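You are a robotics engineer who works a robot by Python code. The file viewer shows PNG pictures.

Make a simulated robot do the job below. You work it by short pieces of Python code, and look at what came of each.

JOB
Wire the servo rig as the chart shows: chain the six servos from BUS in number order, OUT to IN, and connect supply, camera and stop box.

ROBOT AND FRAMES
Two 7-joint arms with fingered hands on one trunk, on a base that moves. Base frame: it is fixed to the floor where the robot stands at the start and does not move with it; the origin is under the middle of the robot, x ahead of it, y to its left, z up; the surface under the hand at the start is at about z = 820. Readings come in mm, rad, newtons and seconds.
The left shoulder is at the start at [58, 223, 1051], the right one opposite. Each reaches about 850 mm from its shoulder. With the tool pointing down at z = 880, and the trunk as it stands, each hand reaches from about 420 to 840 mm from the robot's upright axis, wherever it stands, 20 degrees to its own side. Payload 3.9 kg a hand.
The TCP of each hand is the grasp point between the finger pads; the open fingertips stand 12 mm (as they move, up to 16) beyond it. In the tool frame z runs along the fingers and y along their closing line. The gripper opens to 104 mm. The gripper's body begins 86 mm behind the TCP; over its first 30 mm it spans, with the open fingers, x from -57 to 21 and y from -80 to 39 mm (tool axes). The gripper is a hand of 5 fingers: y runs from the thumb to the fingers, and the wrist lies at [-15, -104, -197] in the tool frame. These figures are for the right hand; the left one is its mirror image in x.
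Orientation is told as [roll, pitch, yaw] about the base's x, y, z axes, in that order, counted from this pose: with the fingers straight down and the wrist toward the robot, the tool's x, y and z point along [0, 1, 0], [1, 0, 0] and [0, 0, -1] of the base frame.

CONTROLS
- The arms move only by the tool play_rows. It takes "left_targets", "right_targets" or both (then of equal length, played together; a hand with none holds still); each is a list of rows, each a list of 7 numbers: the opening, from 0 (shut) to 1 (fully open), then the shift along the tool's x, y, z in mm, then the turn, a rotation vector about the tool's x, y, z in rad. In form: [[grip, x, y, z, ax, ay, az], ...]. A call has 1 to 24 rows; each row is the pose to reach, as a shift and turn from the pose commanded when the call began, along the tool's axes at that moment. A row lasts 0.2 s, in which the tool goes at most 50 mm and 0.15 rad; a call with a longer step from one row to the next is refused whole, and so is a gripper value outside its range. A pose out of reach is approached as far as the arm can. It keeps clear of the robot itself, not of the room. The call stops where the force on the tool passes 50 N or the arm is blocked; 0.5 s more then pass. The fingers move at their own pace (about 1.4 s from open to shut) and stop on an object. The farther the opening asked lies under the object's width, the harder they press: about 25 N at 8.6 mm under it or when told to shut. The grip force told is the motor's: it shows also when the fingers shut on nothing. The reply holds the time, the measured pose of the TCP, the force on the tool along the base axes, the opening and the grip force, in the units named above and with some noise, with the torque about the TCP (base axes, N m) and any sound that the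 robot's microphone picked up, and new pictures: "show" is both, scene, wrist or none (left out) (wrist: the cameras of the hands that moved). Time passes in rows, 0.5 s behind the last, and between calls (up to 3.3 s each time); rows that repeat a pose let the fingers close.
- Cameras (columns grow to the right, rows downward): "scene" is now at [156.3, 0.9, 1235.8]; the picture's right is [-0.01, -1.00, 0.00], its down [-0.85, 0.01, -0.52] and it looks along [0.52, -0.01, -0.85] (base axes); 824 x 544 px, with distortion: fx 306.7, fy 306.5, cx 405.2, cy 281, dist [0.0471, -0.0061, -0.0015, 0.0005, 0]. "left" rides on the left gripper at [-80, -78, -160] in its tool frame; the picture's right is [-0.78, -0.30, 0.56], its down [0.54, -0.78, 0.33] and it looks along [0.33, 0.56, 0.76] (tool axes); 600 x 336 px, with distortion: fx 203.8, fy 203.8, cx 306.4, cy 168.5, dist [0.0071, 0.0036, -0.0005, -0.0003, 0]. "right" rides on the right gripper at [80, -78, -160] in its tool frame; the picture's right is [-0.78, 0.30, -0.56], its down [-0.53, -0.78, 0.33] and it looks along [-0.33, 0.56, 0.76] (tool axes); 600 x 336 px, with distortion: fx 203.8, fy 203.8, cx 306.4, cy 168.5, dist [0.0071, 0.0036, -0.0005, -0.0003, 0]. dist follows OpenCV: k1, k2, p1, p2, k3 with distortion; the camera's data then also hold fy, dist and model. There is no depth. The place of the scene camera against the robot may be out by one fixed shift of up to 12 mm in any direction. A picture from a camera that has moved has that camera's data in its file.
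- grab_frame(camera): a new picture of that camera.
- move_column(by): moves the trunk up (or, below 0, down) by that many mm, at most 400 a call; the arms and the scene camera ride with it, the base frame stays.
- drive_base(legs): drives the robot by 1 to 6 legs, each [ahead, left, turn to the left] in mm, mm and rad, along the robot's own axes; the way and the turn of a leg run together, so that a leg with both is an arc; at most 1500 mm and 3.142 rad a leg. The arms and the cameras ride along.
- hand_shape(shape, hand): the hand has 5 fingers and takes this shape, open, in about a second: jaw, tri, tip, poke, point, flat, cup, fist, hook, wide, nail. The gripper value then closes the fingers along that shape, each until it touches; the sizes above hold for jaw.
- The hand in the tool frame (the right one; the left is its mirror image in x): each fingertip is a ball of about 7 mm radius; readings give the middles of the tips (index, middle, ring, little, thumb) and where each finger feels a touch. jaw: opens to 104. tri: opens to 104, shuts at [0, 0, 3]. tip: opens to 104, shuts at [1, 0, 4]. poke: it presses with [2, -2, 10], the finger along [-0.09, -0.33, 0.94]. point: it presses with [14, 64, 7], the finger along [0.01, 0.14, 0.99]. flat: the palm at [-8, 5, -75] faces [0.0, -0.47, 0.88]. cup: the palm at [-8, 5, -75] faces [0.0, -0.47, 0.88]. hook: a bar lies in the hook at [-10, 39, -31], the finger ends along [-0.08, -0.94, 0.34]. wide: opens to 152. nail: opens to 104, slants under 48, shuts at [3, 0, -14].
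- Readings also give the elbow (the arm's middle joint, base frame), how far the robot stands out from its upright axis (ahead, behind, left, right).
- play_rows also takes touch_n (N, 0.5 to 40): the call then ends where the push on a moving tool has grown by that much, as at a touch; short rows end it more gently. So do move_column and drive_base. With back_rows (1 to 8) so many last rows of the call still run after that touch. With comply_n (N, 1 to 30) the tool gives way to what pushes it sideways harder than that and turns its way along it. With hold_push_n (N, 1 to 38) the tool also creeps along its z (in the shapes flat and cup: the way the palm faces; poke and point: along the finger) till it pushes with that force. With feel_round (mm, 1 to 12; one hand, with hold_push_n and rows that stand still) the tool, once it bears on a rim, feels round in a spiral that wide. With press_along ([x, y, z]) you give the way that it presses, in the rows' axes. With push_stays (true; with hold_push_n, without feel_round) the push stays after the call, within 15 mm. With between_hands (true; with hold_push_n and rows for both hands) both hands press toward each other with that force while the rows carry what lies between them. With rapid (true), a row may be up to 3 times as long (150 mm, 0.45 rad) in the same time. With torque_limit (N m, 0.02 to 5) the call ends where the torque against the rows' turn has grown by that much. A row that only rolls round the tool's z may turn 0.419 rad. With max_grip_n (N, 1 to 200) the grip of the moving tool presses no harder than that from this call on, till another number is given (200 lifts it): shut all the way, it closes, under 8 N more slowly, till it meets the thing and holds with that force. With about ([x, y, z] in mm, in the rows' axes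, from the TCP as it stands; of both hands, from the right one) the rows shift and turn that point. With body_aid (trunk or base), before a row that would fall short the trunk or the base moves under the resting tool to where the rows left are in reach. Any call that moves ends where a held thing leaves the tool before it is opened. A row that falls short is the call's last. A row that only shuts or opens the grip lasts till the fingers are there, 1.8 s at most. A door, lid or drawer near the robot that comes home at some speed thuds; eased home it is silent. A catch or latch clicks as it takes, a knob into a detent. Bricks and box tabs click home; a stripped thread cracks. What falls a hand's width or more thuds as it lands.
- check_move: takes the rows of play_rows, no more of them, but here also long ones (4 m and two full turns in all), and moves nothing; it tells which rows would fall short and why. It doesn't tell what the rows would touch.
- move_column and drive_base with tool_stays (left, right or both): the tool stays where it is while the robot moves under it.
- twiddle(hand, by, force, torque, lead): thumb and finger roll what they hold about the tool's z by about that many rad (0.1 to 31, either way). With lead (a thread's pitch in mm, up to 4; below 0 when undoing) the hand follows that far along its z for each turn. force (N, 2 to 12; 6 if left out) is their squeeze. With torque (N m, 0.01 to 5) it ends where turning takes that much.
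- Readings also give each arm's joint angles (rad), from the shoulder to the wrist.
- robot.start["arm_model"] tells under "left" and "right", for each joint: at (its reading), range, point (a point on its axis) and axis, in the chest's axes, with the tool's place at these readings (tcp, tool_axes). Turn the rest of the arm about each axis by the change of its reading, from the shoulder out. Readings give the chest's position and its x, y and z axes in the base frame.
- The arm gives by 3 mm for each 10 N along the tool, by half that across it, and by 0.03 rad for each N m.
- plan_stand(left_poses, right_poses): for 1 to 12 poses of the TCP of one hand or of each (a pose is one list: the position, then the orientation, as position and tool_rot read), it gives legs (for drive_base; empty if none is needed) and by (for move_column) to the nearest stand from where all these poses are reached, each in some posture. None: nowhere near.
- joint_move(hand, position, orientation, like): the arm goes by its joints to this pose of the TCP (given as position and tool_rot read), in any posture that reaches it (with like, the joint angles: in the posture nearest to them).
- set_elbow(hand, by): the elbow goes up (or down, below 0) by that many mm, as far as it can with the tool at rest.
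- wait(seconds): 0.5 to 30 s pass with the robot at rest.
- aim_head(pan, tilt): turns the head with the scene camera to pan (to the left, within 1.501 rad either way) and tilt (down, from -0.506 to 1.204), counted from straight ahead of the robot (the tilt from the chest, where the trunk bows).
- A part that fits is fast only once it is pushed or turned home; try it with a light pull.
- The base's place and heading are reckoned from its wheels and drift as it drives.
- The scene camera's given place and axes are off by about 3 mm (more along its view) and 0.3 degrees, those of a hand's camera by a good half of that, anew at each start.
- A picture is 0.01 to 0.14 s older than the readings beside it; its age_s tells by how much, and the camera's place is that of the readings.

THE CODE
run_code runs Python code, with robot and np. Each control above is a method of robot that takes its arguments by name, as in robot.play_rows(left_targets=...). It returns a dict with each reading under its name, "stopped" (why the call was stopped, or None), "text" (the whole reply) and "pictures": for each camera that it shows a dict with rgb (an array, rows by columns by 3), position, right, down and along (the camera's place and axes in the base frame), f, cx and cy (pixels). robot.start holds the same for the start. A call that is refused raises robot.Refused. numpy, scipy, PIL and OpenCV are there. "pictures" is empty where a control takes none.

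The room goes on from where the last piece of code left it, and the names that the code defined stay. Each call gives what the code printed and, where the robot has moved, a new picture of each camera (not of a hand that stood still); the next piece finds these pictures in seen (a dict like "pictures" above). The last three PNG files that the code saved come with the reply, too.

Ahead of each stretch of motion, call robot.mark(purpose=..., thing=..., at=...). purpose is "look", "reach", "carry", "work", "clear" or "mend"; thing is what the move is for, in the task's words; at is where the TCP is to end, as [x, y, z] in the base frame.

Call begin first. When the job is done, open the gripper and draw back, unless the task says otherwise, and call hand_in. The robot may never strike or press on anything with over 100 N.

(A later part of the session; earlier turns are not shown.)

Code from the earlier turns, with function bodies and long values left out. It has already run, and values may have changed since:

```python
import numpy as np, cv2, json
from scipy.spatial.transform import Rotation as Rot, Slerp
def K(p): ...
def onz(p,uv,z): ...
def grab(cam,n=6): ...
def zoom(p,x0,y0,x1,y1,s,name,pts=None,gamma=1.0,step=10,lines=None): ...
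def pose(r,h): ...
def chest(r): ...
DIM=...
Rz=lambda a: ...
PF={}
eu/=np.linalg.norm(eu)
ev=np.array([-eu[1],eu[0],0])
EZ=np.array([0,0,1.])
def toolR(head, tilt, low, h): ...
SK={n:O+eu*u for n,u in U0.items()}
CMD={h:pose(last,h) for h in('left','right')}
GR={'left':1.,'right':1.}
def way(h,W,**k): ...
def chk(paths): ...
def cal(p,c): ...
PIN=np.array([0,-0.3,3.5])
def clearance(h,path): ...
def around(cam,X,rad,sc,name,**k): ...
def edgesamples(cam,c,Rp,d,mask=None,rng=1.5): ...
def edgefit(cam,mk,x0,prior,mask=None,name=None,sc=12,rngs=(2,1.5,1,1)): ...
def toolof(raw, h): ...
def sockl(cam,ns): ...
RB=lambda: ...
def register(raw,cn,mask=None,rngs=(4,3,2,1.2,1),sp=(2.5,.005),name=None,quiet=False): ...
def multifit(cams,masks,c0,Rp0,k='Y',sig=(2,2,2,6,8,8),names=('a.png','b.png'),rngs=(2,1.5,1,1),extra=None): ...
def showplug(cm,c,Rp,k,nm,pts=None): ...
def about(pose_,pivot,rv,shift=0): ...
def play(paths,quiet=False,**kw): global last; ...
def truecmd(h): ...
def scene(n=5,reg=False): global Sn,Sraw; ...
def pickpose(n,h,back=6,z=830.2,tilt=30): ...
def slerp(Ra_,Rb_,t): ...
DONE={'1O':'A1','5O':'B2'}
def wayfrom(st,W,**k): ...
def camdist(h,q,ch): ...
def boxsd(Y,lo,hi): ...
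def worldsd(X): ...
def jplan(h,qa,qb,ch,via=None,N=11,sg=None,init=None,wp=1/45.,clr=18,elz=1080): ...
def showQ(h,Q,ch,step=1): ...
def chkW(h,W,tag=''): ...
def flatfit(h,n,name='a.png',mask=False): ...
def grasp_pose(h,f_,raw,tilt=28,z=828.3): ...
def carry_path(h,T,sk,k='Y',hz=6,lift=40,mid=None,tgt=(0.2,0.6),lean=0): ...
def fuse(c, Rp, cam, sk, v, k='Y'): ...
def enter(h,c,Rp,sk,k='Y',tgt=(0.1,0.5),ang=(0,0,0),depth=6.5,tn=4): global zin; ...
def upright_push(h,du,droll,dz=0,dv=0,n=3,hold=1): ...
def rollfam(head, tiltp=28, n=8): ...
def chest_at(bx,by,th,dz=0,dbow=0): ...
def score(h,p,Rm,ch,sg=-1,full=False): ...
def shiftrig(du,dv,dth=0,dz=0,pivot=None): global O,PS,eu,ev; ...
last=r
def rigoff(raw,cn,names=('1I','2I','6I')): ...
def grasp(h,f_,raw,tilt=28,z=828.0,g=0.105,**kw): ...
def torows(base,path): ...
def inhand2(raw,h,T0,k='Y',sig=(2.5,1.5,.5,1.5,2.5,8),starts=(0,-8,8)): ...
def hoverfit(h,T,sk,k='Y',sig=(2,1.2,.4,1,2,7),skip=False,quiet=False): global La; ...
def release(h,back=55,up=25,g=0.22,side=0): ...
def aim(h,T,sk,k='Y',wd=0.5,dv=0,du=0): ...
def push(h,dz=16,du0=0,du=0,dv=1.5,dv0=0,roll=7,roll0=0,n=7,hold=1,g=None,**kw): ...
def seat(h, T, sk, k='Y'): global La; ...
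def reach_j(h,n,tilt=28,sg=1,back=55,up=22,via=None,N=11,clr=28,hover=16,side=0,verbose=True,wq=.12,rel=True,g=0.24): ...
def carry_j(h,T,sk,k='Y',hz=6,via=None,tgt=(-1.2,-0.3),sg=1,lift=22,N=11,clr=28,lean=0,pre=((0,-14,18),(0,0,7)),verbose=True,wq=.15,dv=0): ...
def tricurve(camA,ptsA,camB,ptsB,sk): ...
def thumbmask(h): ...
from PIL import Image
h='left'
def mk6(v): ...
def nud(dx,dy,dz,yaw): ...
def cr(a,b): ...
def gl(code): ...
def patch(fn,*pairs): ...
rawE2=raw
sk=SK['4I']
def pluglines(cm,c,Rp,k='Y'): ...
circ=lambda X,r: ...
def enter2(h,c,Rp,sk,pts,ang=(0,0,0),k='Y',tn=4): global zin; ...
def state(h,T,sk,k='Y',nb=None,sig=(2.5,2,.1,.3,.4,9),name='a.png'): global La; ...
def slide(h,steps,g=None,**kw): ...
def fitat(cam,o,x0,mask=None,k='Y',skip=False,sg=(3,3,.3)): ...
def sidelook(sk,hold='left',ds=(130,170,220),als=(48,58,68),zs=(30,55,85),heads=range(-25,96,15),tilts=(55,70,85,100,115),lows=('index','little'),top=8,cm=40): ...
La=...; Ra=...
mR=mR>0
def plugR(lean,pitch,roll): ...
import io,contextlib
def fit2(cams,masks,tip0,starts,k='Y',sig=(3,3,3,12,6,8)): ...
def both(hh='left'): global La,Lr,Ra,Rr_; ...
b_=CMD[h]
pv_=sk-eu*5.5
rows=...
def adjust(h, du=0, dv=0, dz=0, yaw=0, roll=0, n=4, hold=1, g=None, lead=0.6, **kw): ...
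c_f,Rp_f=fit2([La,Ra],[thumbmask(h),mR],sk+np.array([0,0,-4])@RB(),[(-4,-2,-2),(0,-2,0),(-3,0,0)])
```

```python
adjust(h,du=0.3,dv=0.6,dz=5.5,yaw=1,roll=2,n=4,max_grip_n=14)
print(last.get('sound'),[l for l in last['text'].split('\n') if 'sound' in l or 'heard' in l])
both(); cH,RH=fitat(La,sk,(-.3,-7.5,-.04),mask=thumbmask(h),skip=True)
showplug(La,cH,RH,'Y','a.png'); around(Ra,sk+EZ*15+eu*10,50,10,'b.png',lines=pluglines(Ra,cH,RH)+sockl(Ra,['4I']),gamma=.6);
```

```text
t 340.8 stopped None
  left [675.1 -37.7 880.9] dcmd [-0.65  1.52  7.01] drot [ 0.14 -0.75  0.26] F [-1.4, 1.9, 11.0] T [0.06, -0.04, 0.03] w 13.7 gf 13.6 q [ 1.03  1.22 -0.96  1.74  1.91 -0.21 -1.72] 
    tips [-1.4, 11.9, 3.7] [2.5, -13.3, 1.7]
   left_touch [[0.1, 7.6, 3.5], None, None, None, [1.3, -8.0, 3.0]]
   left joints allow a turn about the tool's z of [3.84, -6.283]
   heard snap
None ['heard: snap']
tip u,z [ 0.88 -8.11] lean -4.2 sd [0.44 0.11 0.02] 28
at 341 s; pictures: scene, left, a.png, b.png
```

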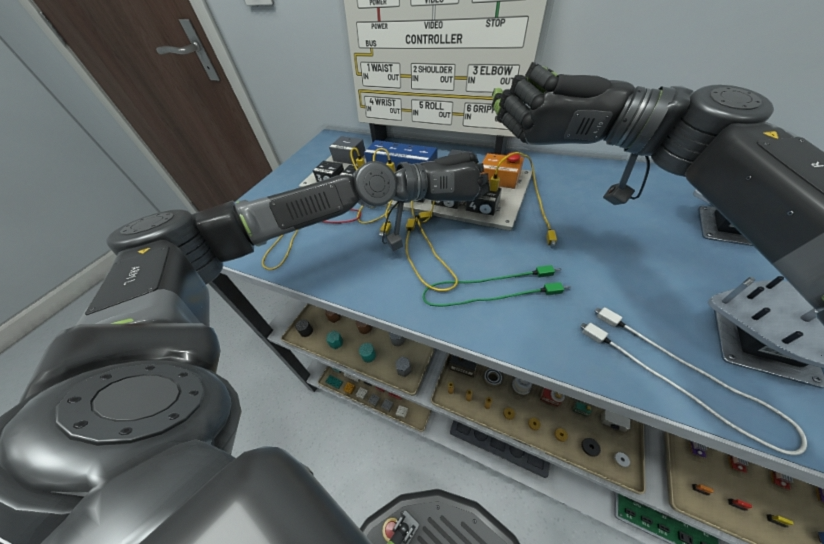

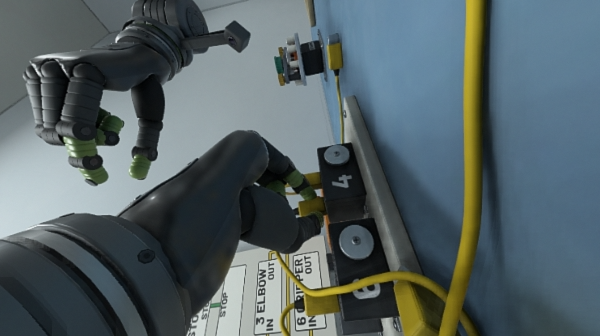

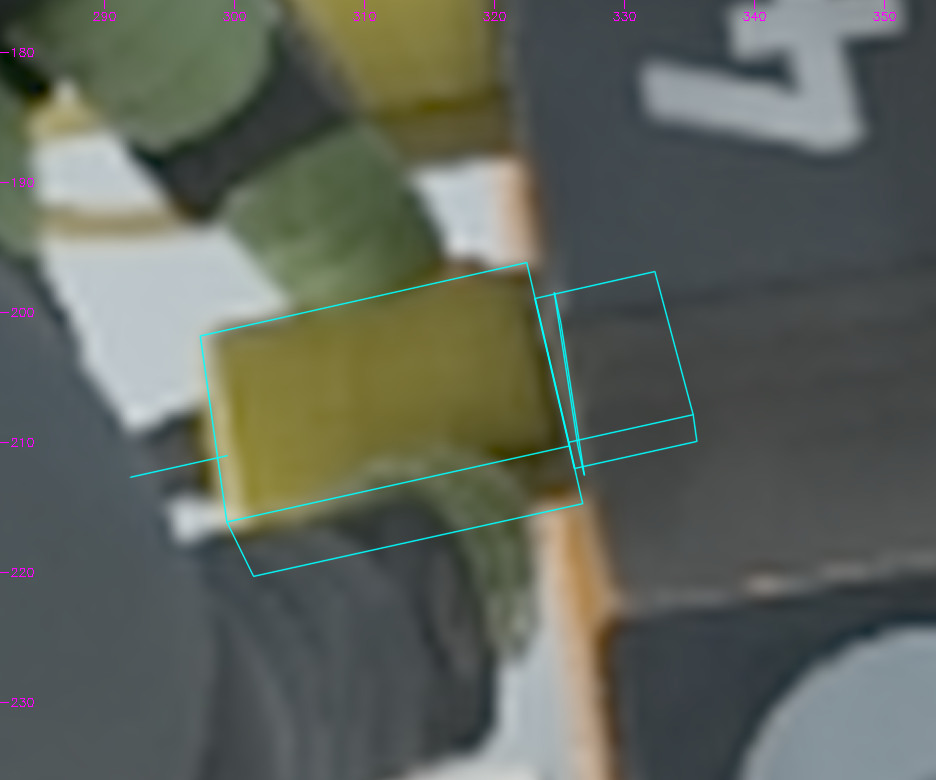

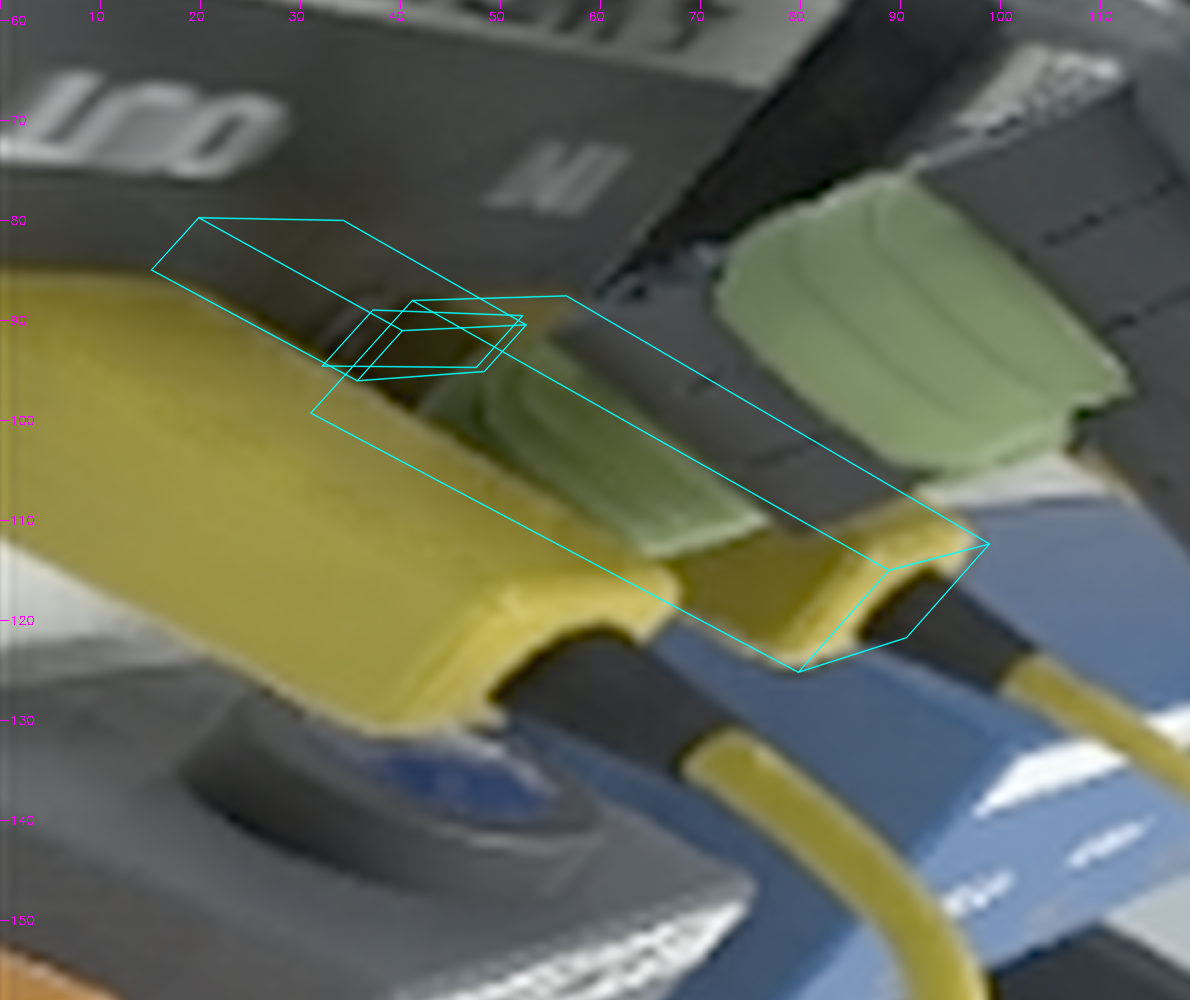

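```python
DONE['4I']='E2'
def release2(h,side,back=50,up=22,g=.2):
    CMD[h]=(truecmd(h),CMD[h][1]); pm=pose(last,h)[0]; e=CMD[h][0]-pm; Rm=CMD[h][1]; q=pm+0.5*e*[1,1,0]+EZ*1.5+eu*side
    return [(pm+e*[1,1,.5],Rm,GR[h]),(pm+e*[.8,.8,0]+eu*side*.3,Rm,.15),(q,Rm,g),(q-ev*4+EZ*2,Rm,g)],(q-ev*back+EZ*up,Rm,.24)
rel_,w1=release2(h,-2.5,back=45,up=25)
pl=rel_+wayfrom(rel_[-1],[w1,(w1[0]-ev*15+EZ*45,toolR(-5,55,'index',h),.3)],v=25,w=.1,rnd=15); clearance(h,pl)
CMD['right']=(truecmd('right'),CMD['right'][1]); a_,Ra_=CMD['right']; pR=np.array([535,-560,1030.]); RR_=toolR(35,58,'index','right')
pr=way('right',[(a_*.55+pR*.45+EZ*25,slerp(Ra_,RR_,.5)),(pR,RR_)],v=45,w=.12,rnd=60); clearance('right',pr)
r_=chk({'right':pr,h:pl})
if 'every row' in r_['text']:
    robot.mark(purpose='clear',thing='yellow lead plug in servo 4 IN',at=pl[-1][0].tolist())
    play({'right':pr,h:pl})
    scene(8); zoom(Sraw,330,130,590,310,6,'c.png',gamma=.7,step=20)
    Lr=grab(h,6); La=register(Lr,h,sp=(3,.005)); Image.fromarray(Lr['rgb']).resize((1500,840),Image.LANCZOS).save('b.png')
```

```text
min clearance [ 13.  79.  73.  72.  57.  44.  87.  53.  77.  42. 138.  63.]
min clearance [110. 171. 189. 266. 252. 238. 275. 211. 203. 211. 264. 168.]
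13 rows: every row is in reach
left fingertips at the last pose, as now bent (base frame): [[618.0, -63.0, 949.0], [574.0, -45.0, 992.0], [578.0, -42.0, 1010.0], [580.0, -43.0, 1023.0], [620.0, -38.0, 953.0]]
right fingertips at the last pose, as now bent (base frame): [[527.0, -543.0, 1029.0], [508.0, -584.0, 1063.0], [511.0, -585.0, 1082.0], [512.0, -586.0, 1094.0], [549.0, -575.0, 1029.0]]
t 343.9 stopped None
  right [ 534.9 -559.9 1030.6] dcmd [-0.1  0.1  0.6] drot [ 0.    0.09 -0.04] F [0.1, 0.2, -0.7] T [-0.01, 0.02, -0.05] w 26.3 gf 0.1 q [ 2.27  1.27 -1.88  1.87 -0.49  0.93  0.94] 
    tips [0.1, 19.3, 2.7] [0.0, -19.5, 3.7]
  left [615.4 -51.4 951.7] dcmd [-1.22 -0.83 -0.7 ] drot [-0.07 -0.11  0.06] F [0.6, 0.0, -0.7] T [0.0, -0.02, 0.01] w 30.2 gf 0.0 q [ 1.28  1.3  -0.93  1.8   1.98 -0.78 -1.71] 
    tips [0.0, 23.1, 3.4] [-0.1, -22.4, 2.7]
   left joints allow a turn about the tool's z of [3.142, -0.698]
   right joints allow a turn about the tool's z of [1.222, -3.142]
register left N 213 med 0.105 shift(u,v,z) [-2.27  0.7  -2.82] turn mrad [ 3.61 -5.63 -6.66]
at 344 s; pictures: scene, right, left, c.png, b.png
```

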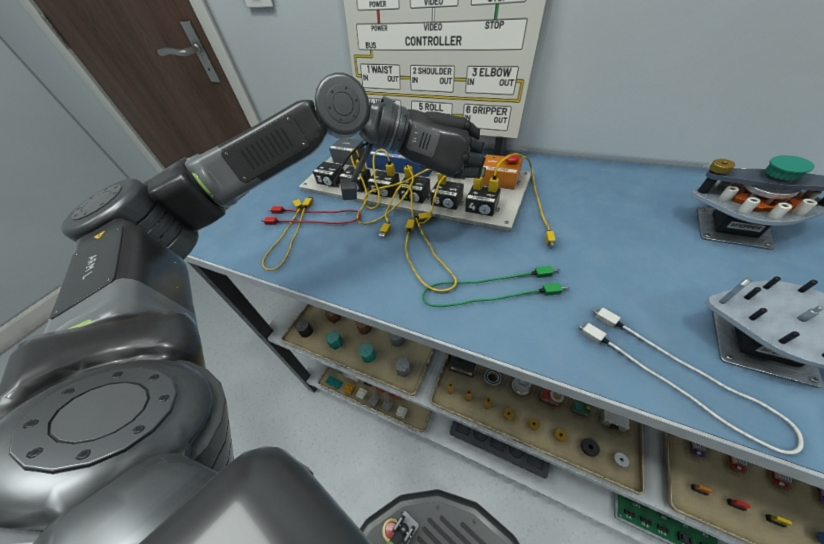

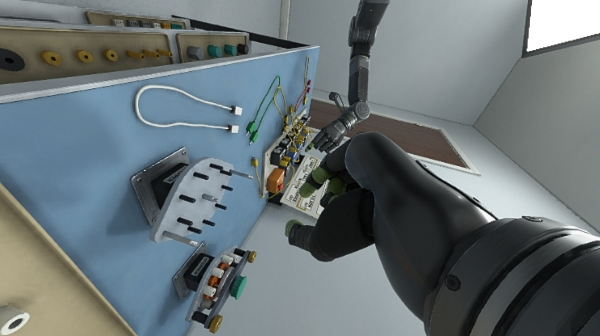

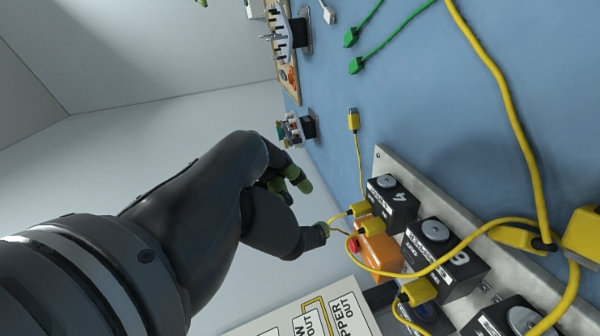

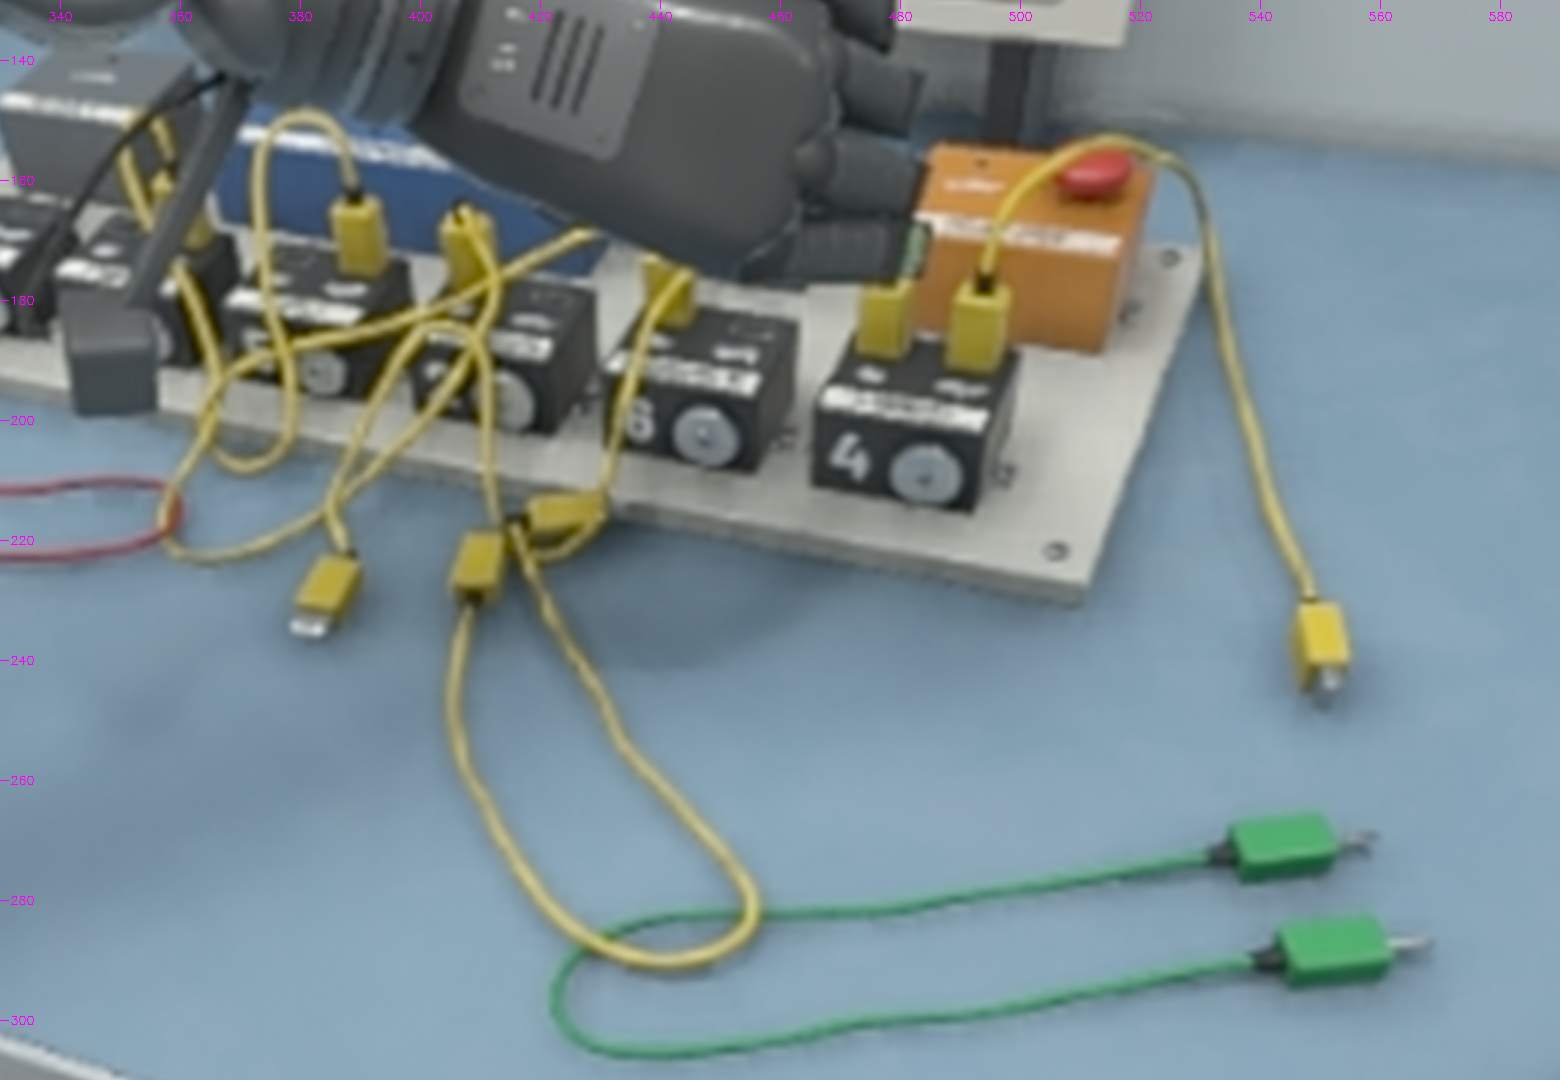

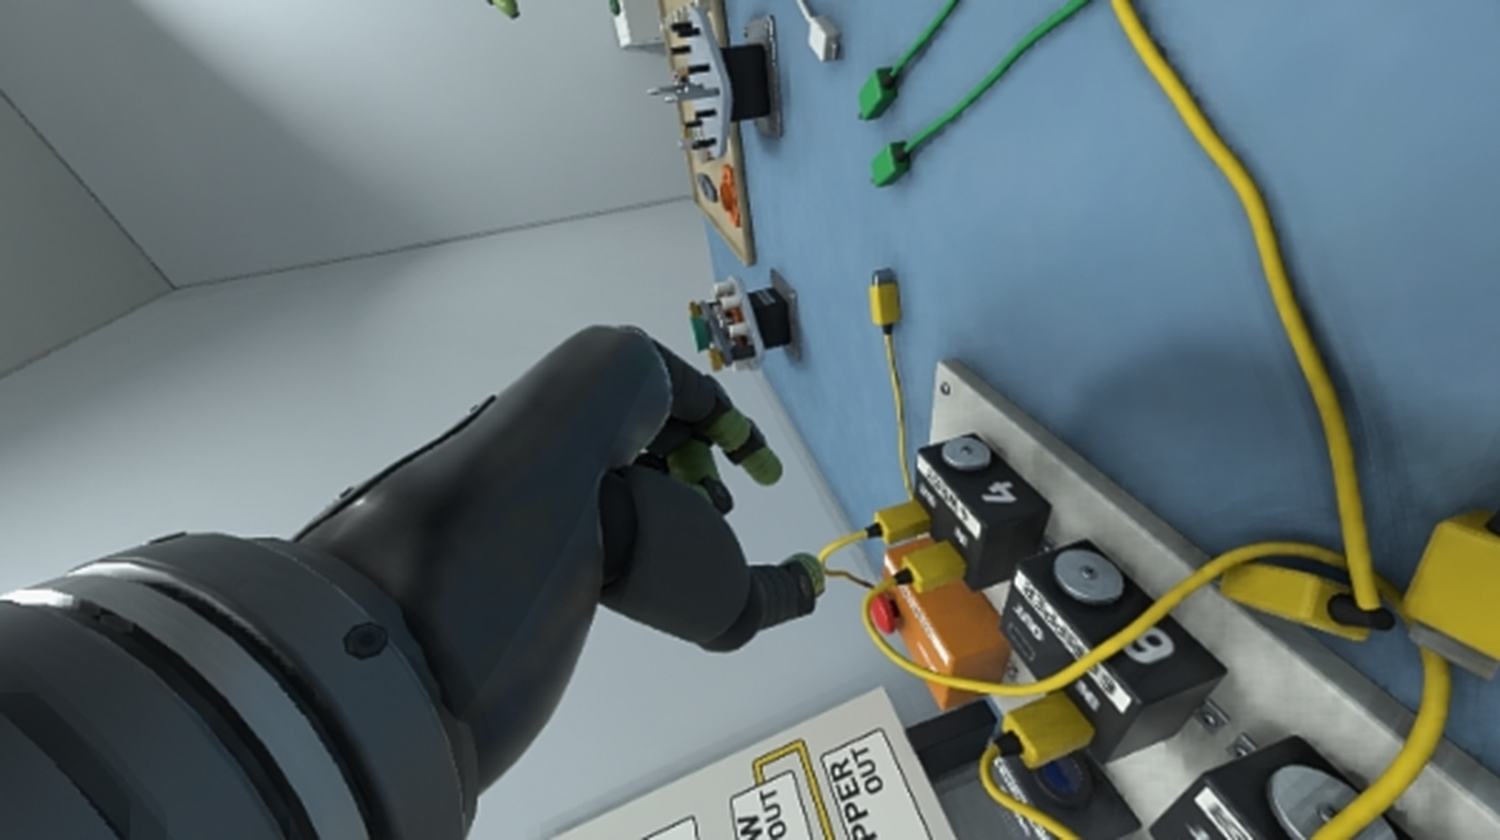

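```python
Sg=register(Sraw,'scene',rngs=(4,3,2,1.2,1),sp=(6,.008))
def fit6(cams,c,head,roll,pitch=0,k='Y',masks=None,sig=(4,4,2,25,10,15),rngs=(3,2,1.5,1,1)):
    Rp=Rz(np.radians(head))@Rot.from_rotvec([0,np.radians(pitch),0]).as_matrix()@Rot.from_rotvec([np.radians(roll),0,0]).as_matrix()
    with contextlib.redirect_stdout(io.StringIO()): c,Rp=multifit(cams,masks or [None]*len(cams),np.array(c,float),Rp,k=k,sig=sig,rngs=rngs,names=())
    e=Rot.from_matrix(Rp).as_euler('ZYX',degrees=True); sc=[round(sum(q[4] for q in edgesamples(cm,c,Rp,DIM[k],m,.6))) for cm,m in zip(cams,masks or [None]*len(cams))]
    print(c,'head,pitch,roll',e,sc); return c,Rp
X=onz(Sg,[550.5,237],829)[0]; print(X)
cF,RF=fit6([Sg,La],X,-150,90)
showplug(Sg,cF,RF,'Y','a.png'); showplug(La,cF,RF,'Y','b.png')
A2=register(rawE2,'left',quiet=True)
print('B from 5O',tricurve(A2,[(52,128),(38,119),(22,114),(9,116),(2,124),(5,137),(16,151),(32,165),(52,178),(68,185),(84,194)],Sg,[(389,161),(387,154),(381,149),(375,152),(373.3,161),(374,173),(376.5,185),(378.5,197),(377,205)],SK['5I']))
zoom(Sg,335,135,445,235,11,'c.png',gamma=.7,lines=sockl(Sg,['5I','1I','2O','3O']));
```

```text
register scene N 168 med 0.182 shift(u,v,z) [-1.41 -0.41  0.5 ] turn mrad [1.21 0.24 1.01]
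[ 662.47 -205.23  829.  ]
[ 658.37 -205.52  828.84] head,pitch,roll [-149.67    1.15   94.48] [22, 44]
B from 5O [[-58.0, 81.0, -9.0, np.float64(0.1)], [30.0, -1.0, 47.0, np.float64(0.0)], [8.0, 15.0, 48.0, np.float64(0.0)], [35.0, -20.0, 64.0, np.float64(0.0)], [4.0, -5.0, 52.0, np.float64(0.0)], [7.0, -19.0, 47.0, np.float64(0.1)], [11.0, -32.0, 37.0, np.float64(0.1)], [16.0, -43.0, 24.0, np.float64(0.1)], [23.0, -53.0, 10.0, np.float64(0.0)], [23.0, -53.0, -5.0, np.float64(0.0)], [24.0, -58.0, -22.0, np.float64(0.2)]]
at 344 s; pictures: a.png, b.png, c.png
```

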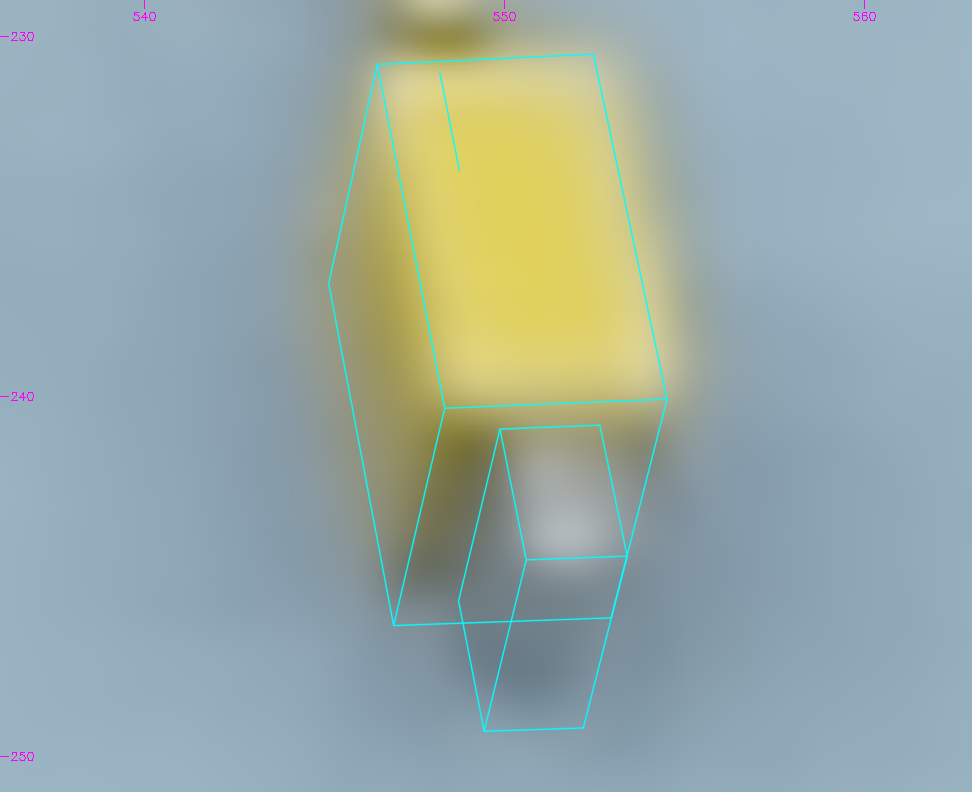

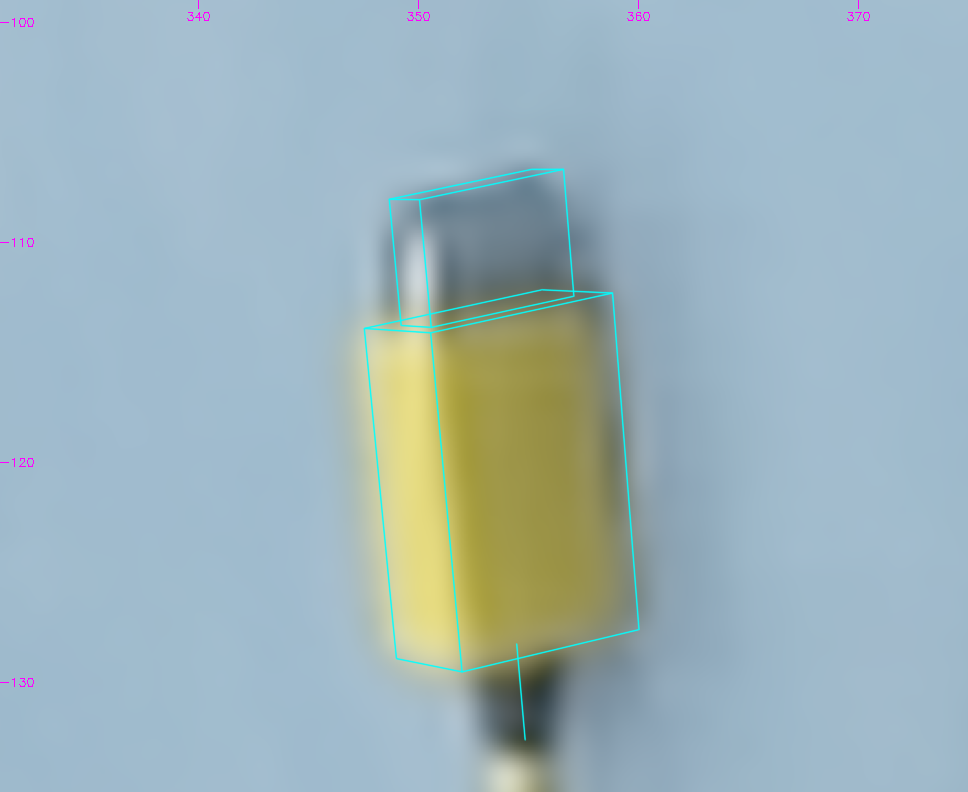

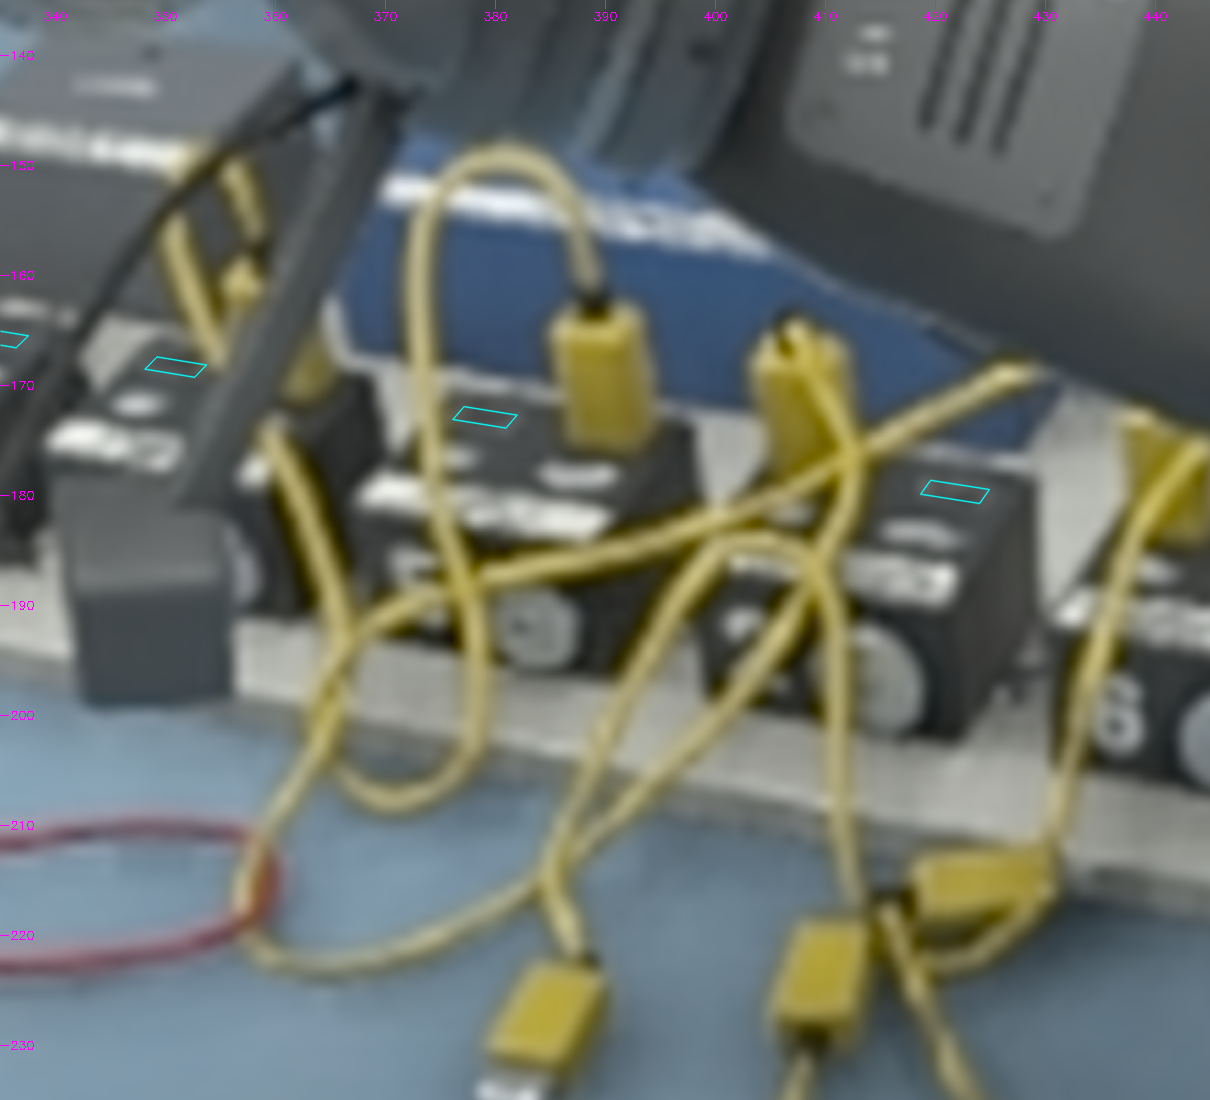

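```python
PF['F2']=np.array([cF[0],cF[1],826,-150.]); side=np.array([np.cos(np.radians(-60)),np.sin(np.radians(-60)),0])
PF['Fx']=PF['F2'].copy(); PF['Fx'][:3]+=side*6
ch=chest(last)
pth,pg=reach_j(h,'Fx',tilt=27,sg=-1,rel=False,hover=24,g=.3,via=[np.array([630,-120,945.]),np.array([655,-195,900.])])
```

```text
cost 5.2
[ 1.28  1.3  -0.93  1.8   1.98 -0.78 -1.71] [616. -51. 954.] 100 1016 nose head  174 elev  -83 | z head   -4 tilt   55 | y head  -94 elev   0
[ 1.36  1.2  -1.01  1.7   2.04 -0.76 -1.22] [630. -85. 950.] 101 1010 nose head -135 elev  -54 | z head  -17 tilt   38 | y head  -78 elev  21
[ 1.43  1.07 -1.07  1.57  2.08 -0.86 -0.79] [ 635. -122.  941.] 103 1007 nose head -133 elev  -28 | z head  -50 tilt   27 | y head  -59 elev  26
[ 1.48  0.91 -1.12  1.4   2.07 -0.99 -0.46] [ 643. -158.  924.] 105 1003 nose head -132 elev   -8 | z head  -91 tilt   26 | y head  -45 elev  19
[ 1.51  0.74 -1.14  1.19  2.03 -1.14 -0.27] [ 656. -189.  903.] 106 999 nose head -130 elev    2 | z head -116 tilt   31 | y head  -40 elev   8
[ 1.53  0.57 -1.12  0.95  1.97 -1.3  -0.29] [ 671. -204.  885.] 104 999 nose head -132 elev    4 | z head -130 tilt   32 | y head  -42 elev   1
[ 1.56  0.4  -1.07  0.68  1.9  -1.53 -0.64] [ 667. -208.  867.] 87 1005 nose head -150 elev   -1 | z head -150 tilt   27 | y head  -59 elev   0
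min clearance [133. 102.  81.  34.  32.  40.  70.  71. 105.  68.  99. 166.]
17 rows: every row is in reach
at 344 s; pictures: scene
```

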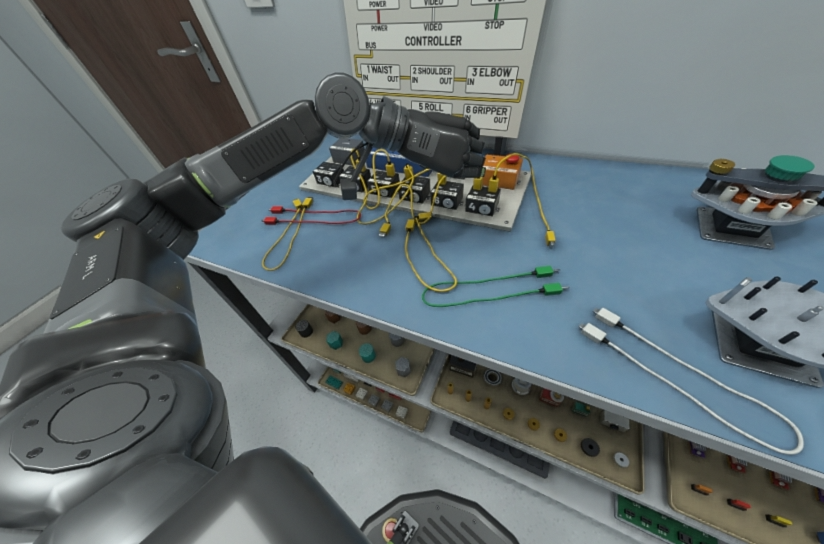

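```python
Rg=pth[-1][1]; p_=pg-side*2
tail=[(p_+EZ*14,Rg,.3),(p_+EZ*7,Rg,.3),(p_+EZ*6+side*5,Rg,.3),(p_+EZ*6+side*10,Rg,.3),(p_+EZ*6+side*14,Rg,.3),(p_+EZ*6.5+side*17,Rg,.3),(p_+EZ*12+side*14,Rg,.3),(p_+EZ*16+side*9,Rg,.27)]
r_=chk({h:pth+tail})
if 'every row' in r_['text']:
    robot.mark(purpose='reach',thing='yellow lead plug for servo 5 IN (tip it flat first)',at=(pg+side*7).tolist())
    play({h:pth+tail})
    PF['F2'][:3]+=side*12.6
    f_,T,raw=flatfit(h,'F2')
```

```text
25 rows: every row is in reach
left fingertips at the last pose, as now bent (base frame): [[681.0, -234.0, 844.0], [695.0, -196.0, 885.0], [709.0, -184.0, 886.0], [720.0, -176.0, 886.0], [659.0, -194.0, 845.0]]
t 351.4 stopped None
  left [ 672.4 -213.6  847.2] dcmd [1.67 0.14 0.08] drot [ 0.07 -0.24  0.24] F [0.7, -0.8, 0.7] T [0.01, 0.02, -0.02] w 30.8 gf 0.0 q [ 1.61  0.41 -1.29  0.67  2.08 -1.44 -0.69] 
    tips [-0.4, 21.0, 4.0] [-0.4, -22.4, 2.5]
   left joints allow a turn about the tool's z of [0.175, -2.269]
F2 hand cam [ 667.9  -217.02  826.   -144.65] 15.5 was [ 664.67 -216.43  826.   -150.  ] tag-reading [0.13 0.02 0.01]
T [ 4.43  0.66 21.52] yaw 5.2
at 351 s; pictures: scene, left, a.png
```

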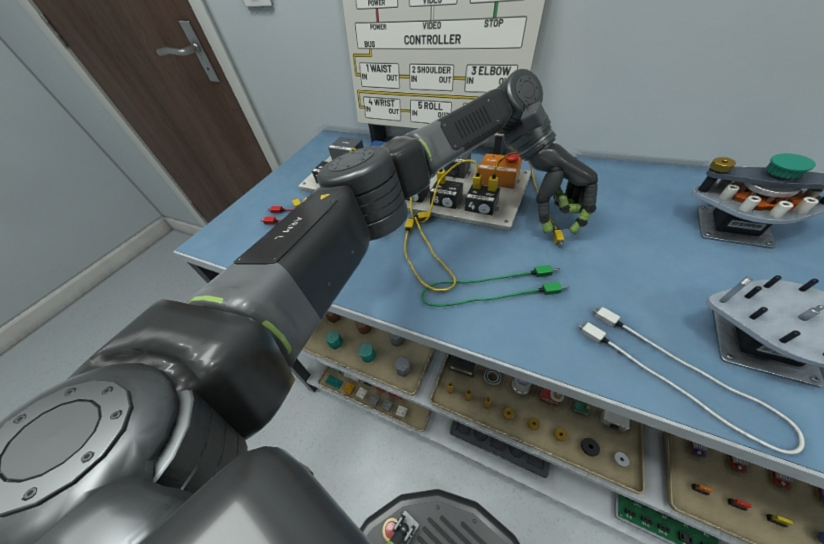

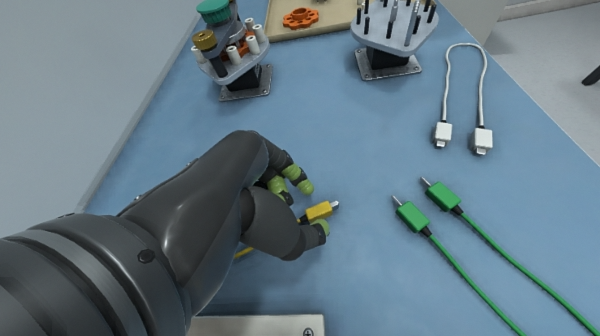

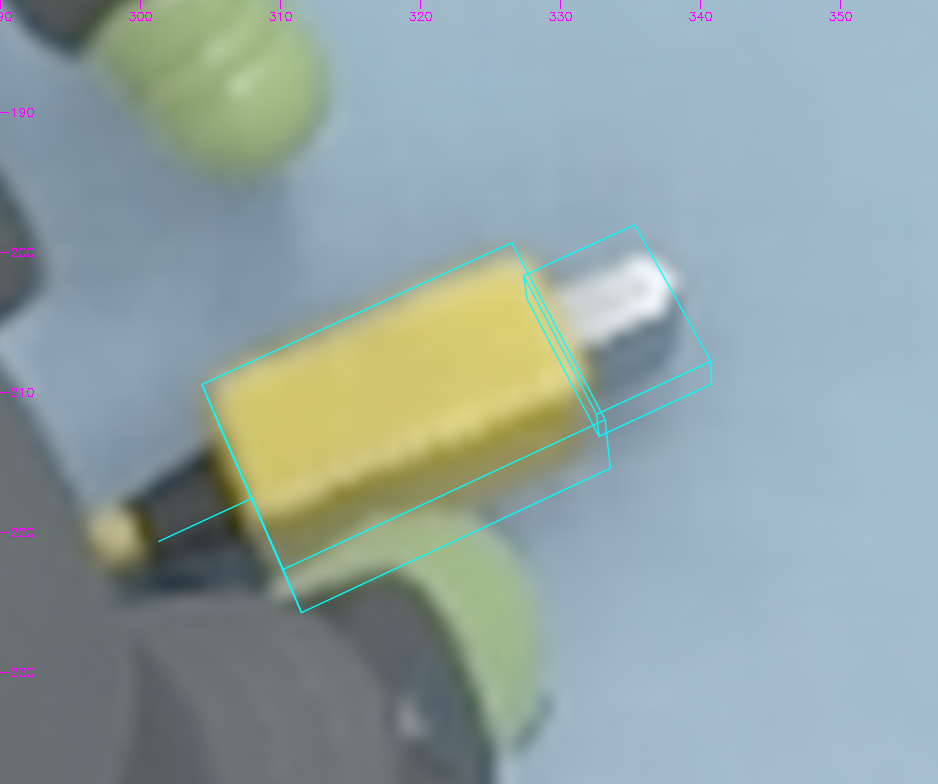

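```python
c_=cal(raw,h); cF,RF=fit6([c_],[666,-215,828.6],-145,90,masks=[thumbmask(h)],sig=(4,4,.01,.01,.01,10)) if False else (None,None)
def fitside(cam,x,y,a,k='Y',mask=None):
    mk_=lambda v:(np.array([v[0],v[1],821+DIM[k]['W']/2]),Rz(v[2])@Rot.from_rotvec([np.pi/2,0,0]).as_matrix(),DIM[k]); x0=np.array([x,y,np.radians(a)])
    v,sd,e,N=edgefit(cam,mk_,x0,lambda v:(v-x0)/[10,10,.5],mask=mask,rngs=(3,2,1.2,1)); print(v[:2],np.degrees(v[2]),N); return mk_(v)[:2]
X=onz(c_,[318,211],836)[0]; cF,RF=fitside(c_,X[0],X[1],-146,mask=thumbmask(h)); showplug(c_,cF,RF,'Y','b.png')
pt,Rt=toolof(raw,h); tb=pt+Rt@np.array(last['left_fingertips'][4]); ax_=RF[:,0]; side=np.cross(EZ,ax_)
print('thumb rel plug: along',(tb-cF)@ax_,'side',(tb-cF)@side,'height',tb[2]-821)
CMD[h]=(truecmd(h),CMD[h][1]); p0,Rc=CMD[h]
def thumb_at(s,z,al=-3): return (p0+(cF*[1,1,0]+EZ*(821+z)+side*s+ax_*al)-tb,Rc,.3)
rows=[thumb_at(-16.5,20),thumb_at(-16,13),thumb_at(-15,9.5),thumb_at(-12,10),thumb_at(-8.5,13),thumb_at(-4.5,16),thumb_at(-1,17.5),thumb_at(1,19),thumb_at(-3,22),thumb_at(-7,23)]
chk({h:rows})
robot.mark(purpose='mend',thing='yellow lead plug for servo 5 IN (tip it flat)',at=rows[-1][0].tolist())
play({h:rows}); PF['F2']=np.r_[(cF+side*12.6)[:2],826,-146]; f_,T,raw=flatfit(h,'F2')
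```

```text
[ 667.88 -216.65] -147.16286387042356 46
thumb rel plug: along -5.13689264236408 side -22.50275447626909 height 24.174547443662163
10 rows: every row is in reach
left fingertips at the last pose, as now bent (base frame): [[687.0, -247.0, 842.0], [701.0, -210.0, 884.0], [716.0, -198.0, 885.0], [727.0, -190.0, 885.0], [666.0, -209.0, 843.0]]
t 353.7 stopped None
  left [ 678.9 -228.8  845.9] dcmd [ 1.17 -0.91 -0.35] drot [ 0.23 -0.28  0.07] F [-0.8, 0.1, -0.4] T [0.03, -0.03, -0.04] w 33.9 gf 0.1 q [ 1.61  0.35 -1.28  0.59  2.06 -1.45 -0.7 ] 
    tips [-1.2, 23.3, 3.0] [-0.2, -23.9, 3.0]
   left joints allow a turn about the tool's z of [0.0, -2.269]
F2 hand cam [ 675.65 -228.97  826.   -139.19] 15.3 was [ 674.71 -227.24  826.   -146.  ] tag-reading [-0.21 -0.3  -0.17]
T [ 6.58 -1.65 18.77] yaw 10.6
at 354 s; pictures: scene, left, b.png, a.png
```

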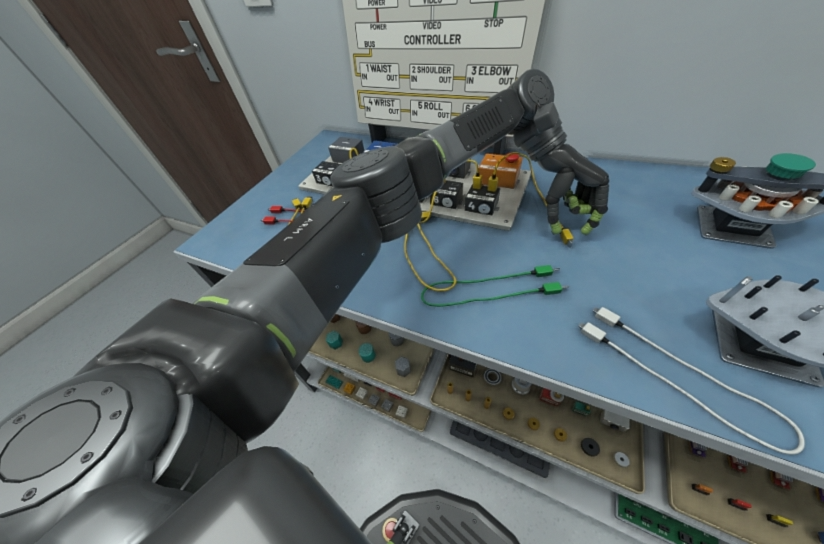

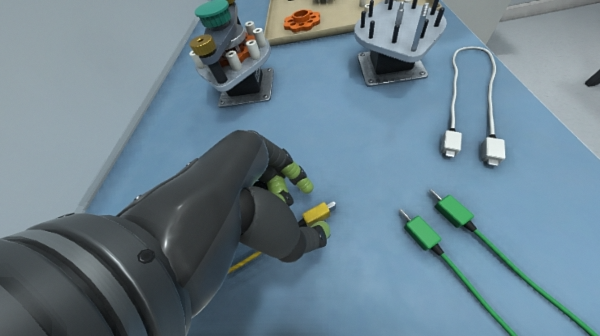

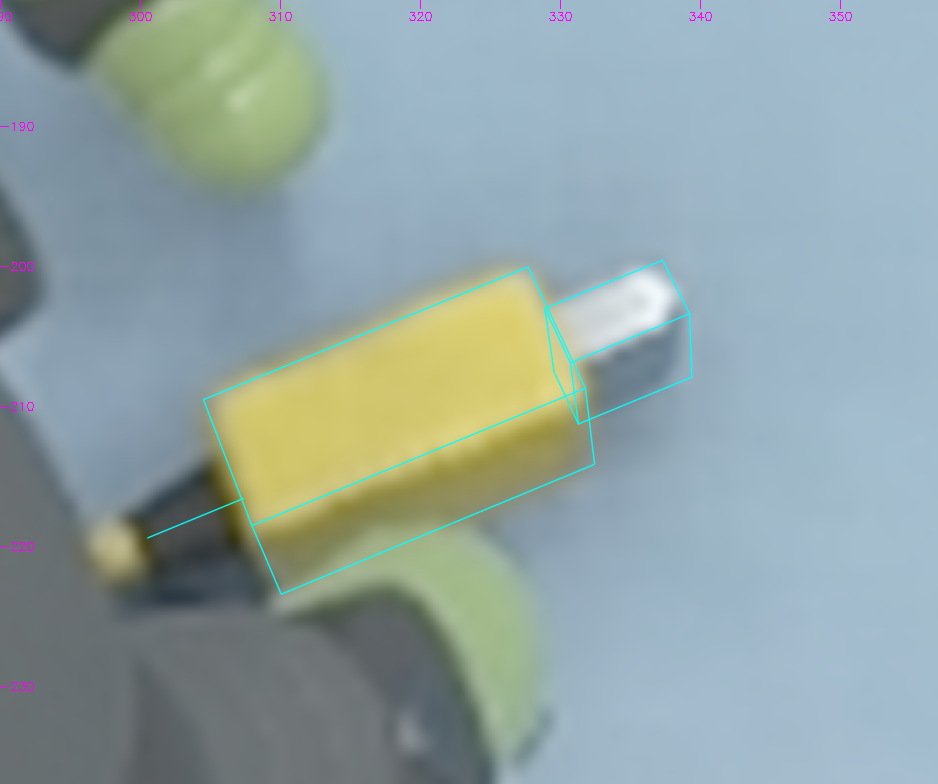

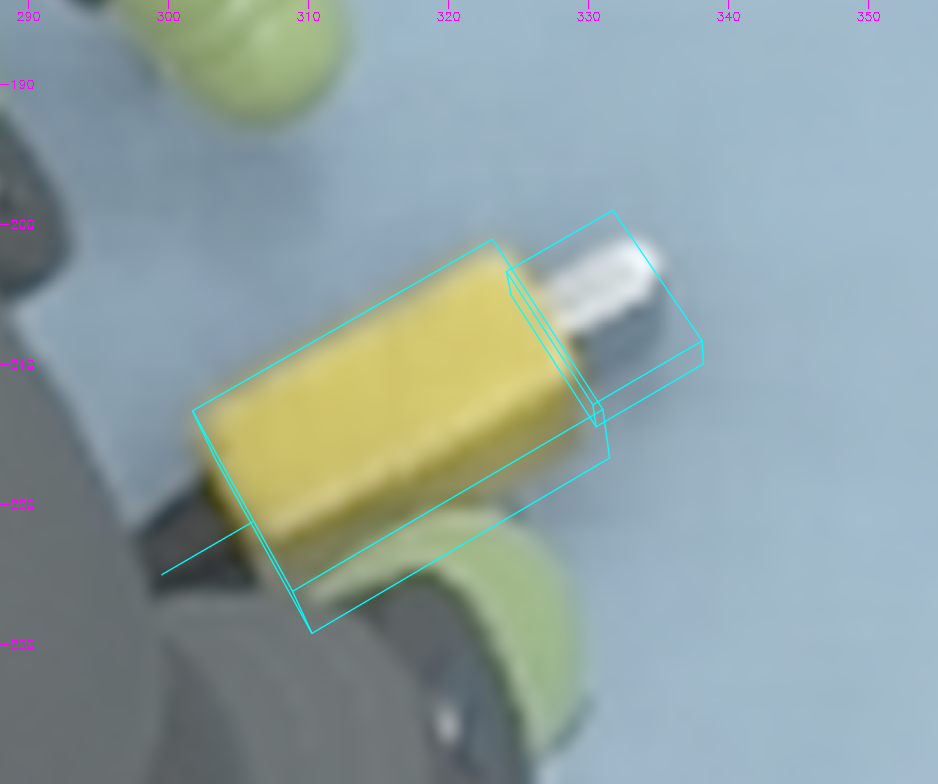

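```python
c_=cal(raw,h); X=onz(c_,[315,213],836)[0]; cF,RF=fitside(c_,X[0],X[1],-140,mask=thumbmask(h)); showplug(c_,cF,RF,'Y','b.png')
pt,Rt=toolof(raw,h); tb=pt+Rt@np.array(last['left_fingertips'][4]); ax_=RF[:,0]; side=np.cross(EZ,ax_)
print('thumb rel plug: along',(tb-cF)@ax_,'side',(tb-cF)@side,'height',tb[2]-821)
CMD[h]=(truecmd(h),CMD[h][1]); p0,Rc=CMD[h]
r1=[thumb_at(-14,27,-2),thumb_at(-4,27.5,-1),thumb_at(1.5,26,-1)]
r2=[thumb_at(1.5,24,-1),thumb_at(1.5,22,-1),thumb_at(1.5,20.5,-1),thumb_at(1.5,19,-1)]
r3=[thumb_at(5,19,-1),thumb_at(9,19,-1),thumb_at(13,18.5,-1),thumb_at(17,17.5,-1),thumb_at(16,22,-1)]
PF['Fx']=np.r_[(cF+side*12.6)[:2],826,np.degrees(np.arctan2(ax_[1],ax_[0]))]; pg,Rg=pickpose('Fx',h,tilt=27,z=828,back=5)
r_=chk({h:r1+r2+r3+[(pg,Rg,.2)]})
```

```text
[ 675.78 -228.52] -140.92707127125047 41
thumb rel plug: along -4.101617742621839 side -21.552767894576792 height 22.117615622942367
13 rows: left hand would fall short: row 11, 12 (row 11: the arm is stretched; short by 6.0 mm and 0.0 rad; another posture of the arm reaches the last pose; with body_aid the robot looks for a place from which the rows are in reach)
left fingertips at the last pose, as now bent (base frame): [[702.0, -254.0, 828.0], [710.0, -213.0, 869.0], [722.0, -199.0, 870.0], [732.0, -190.0, 870.0], [673.0, -217.0, 828.0]]
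at 354 s; pictures: scene, b.png
```

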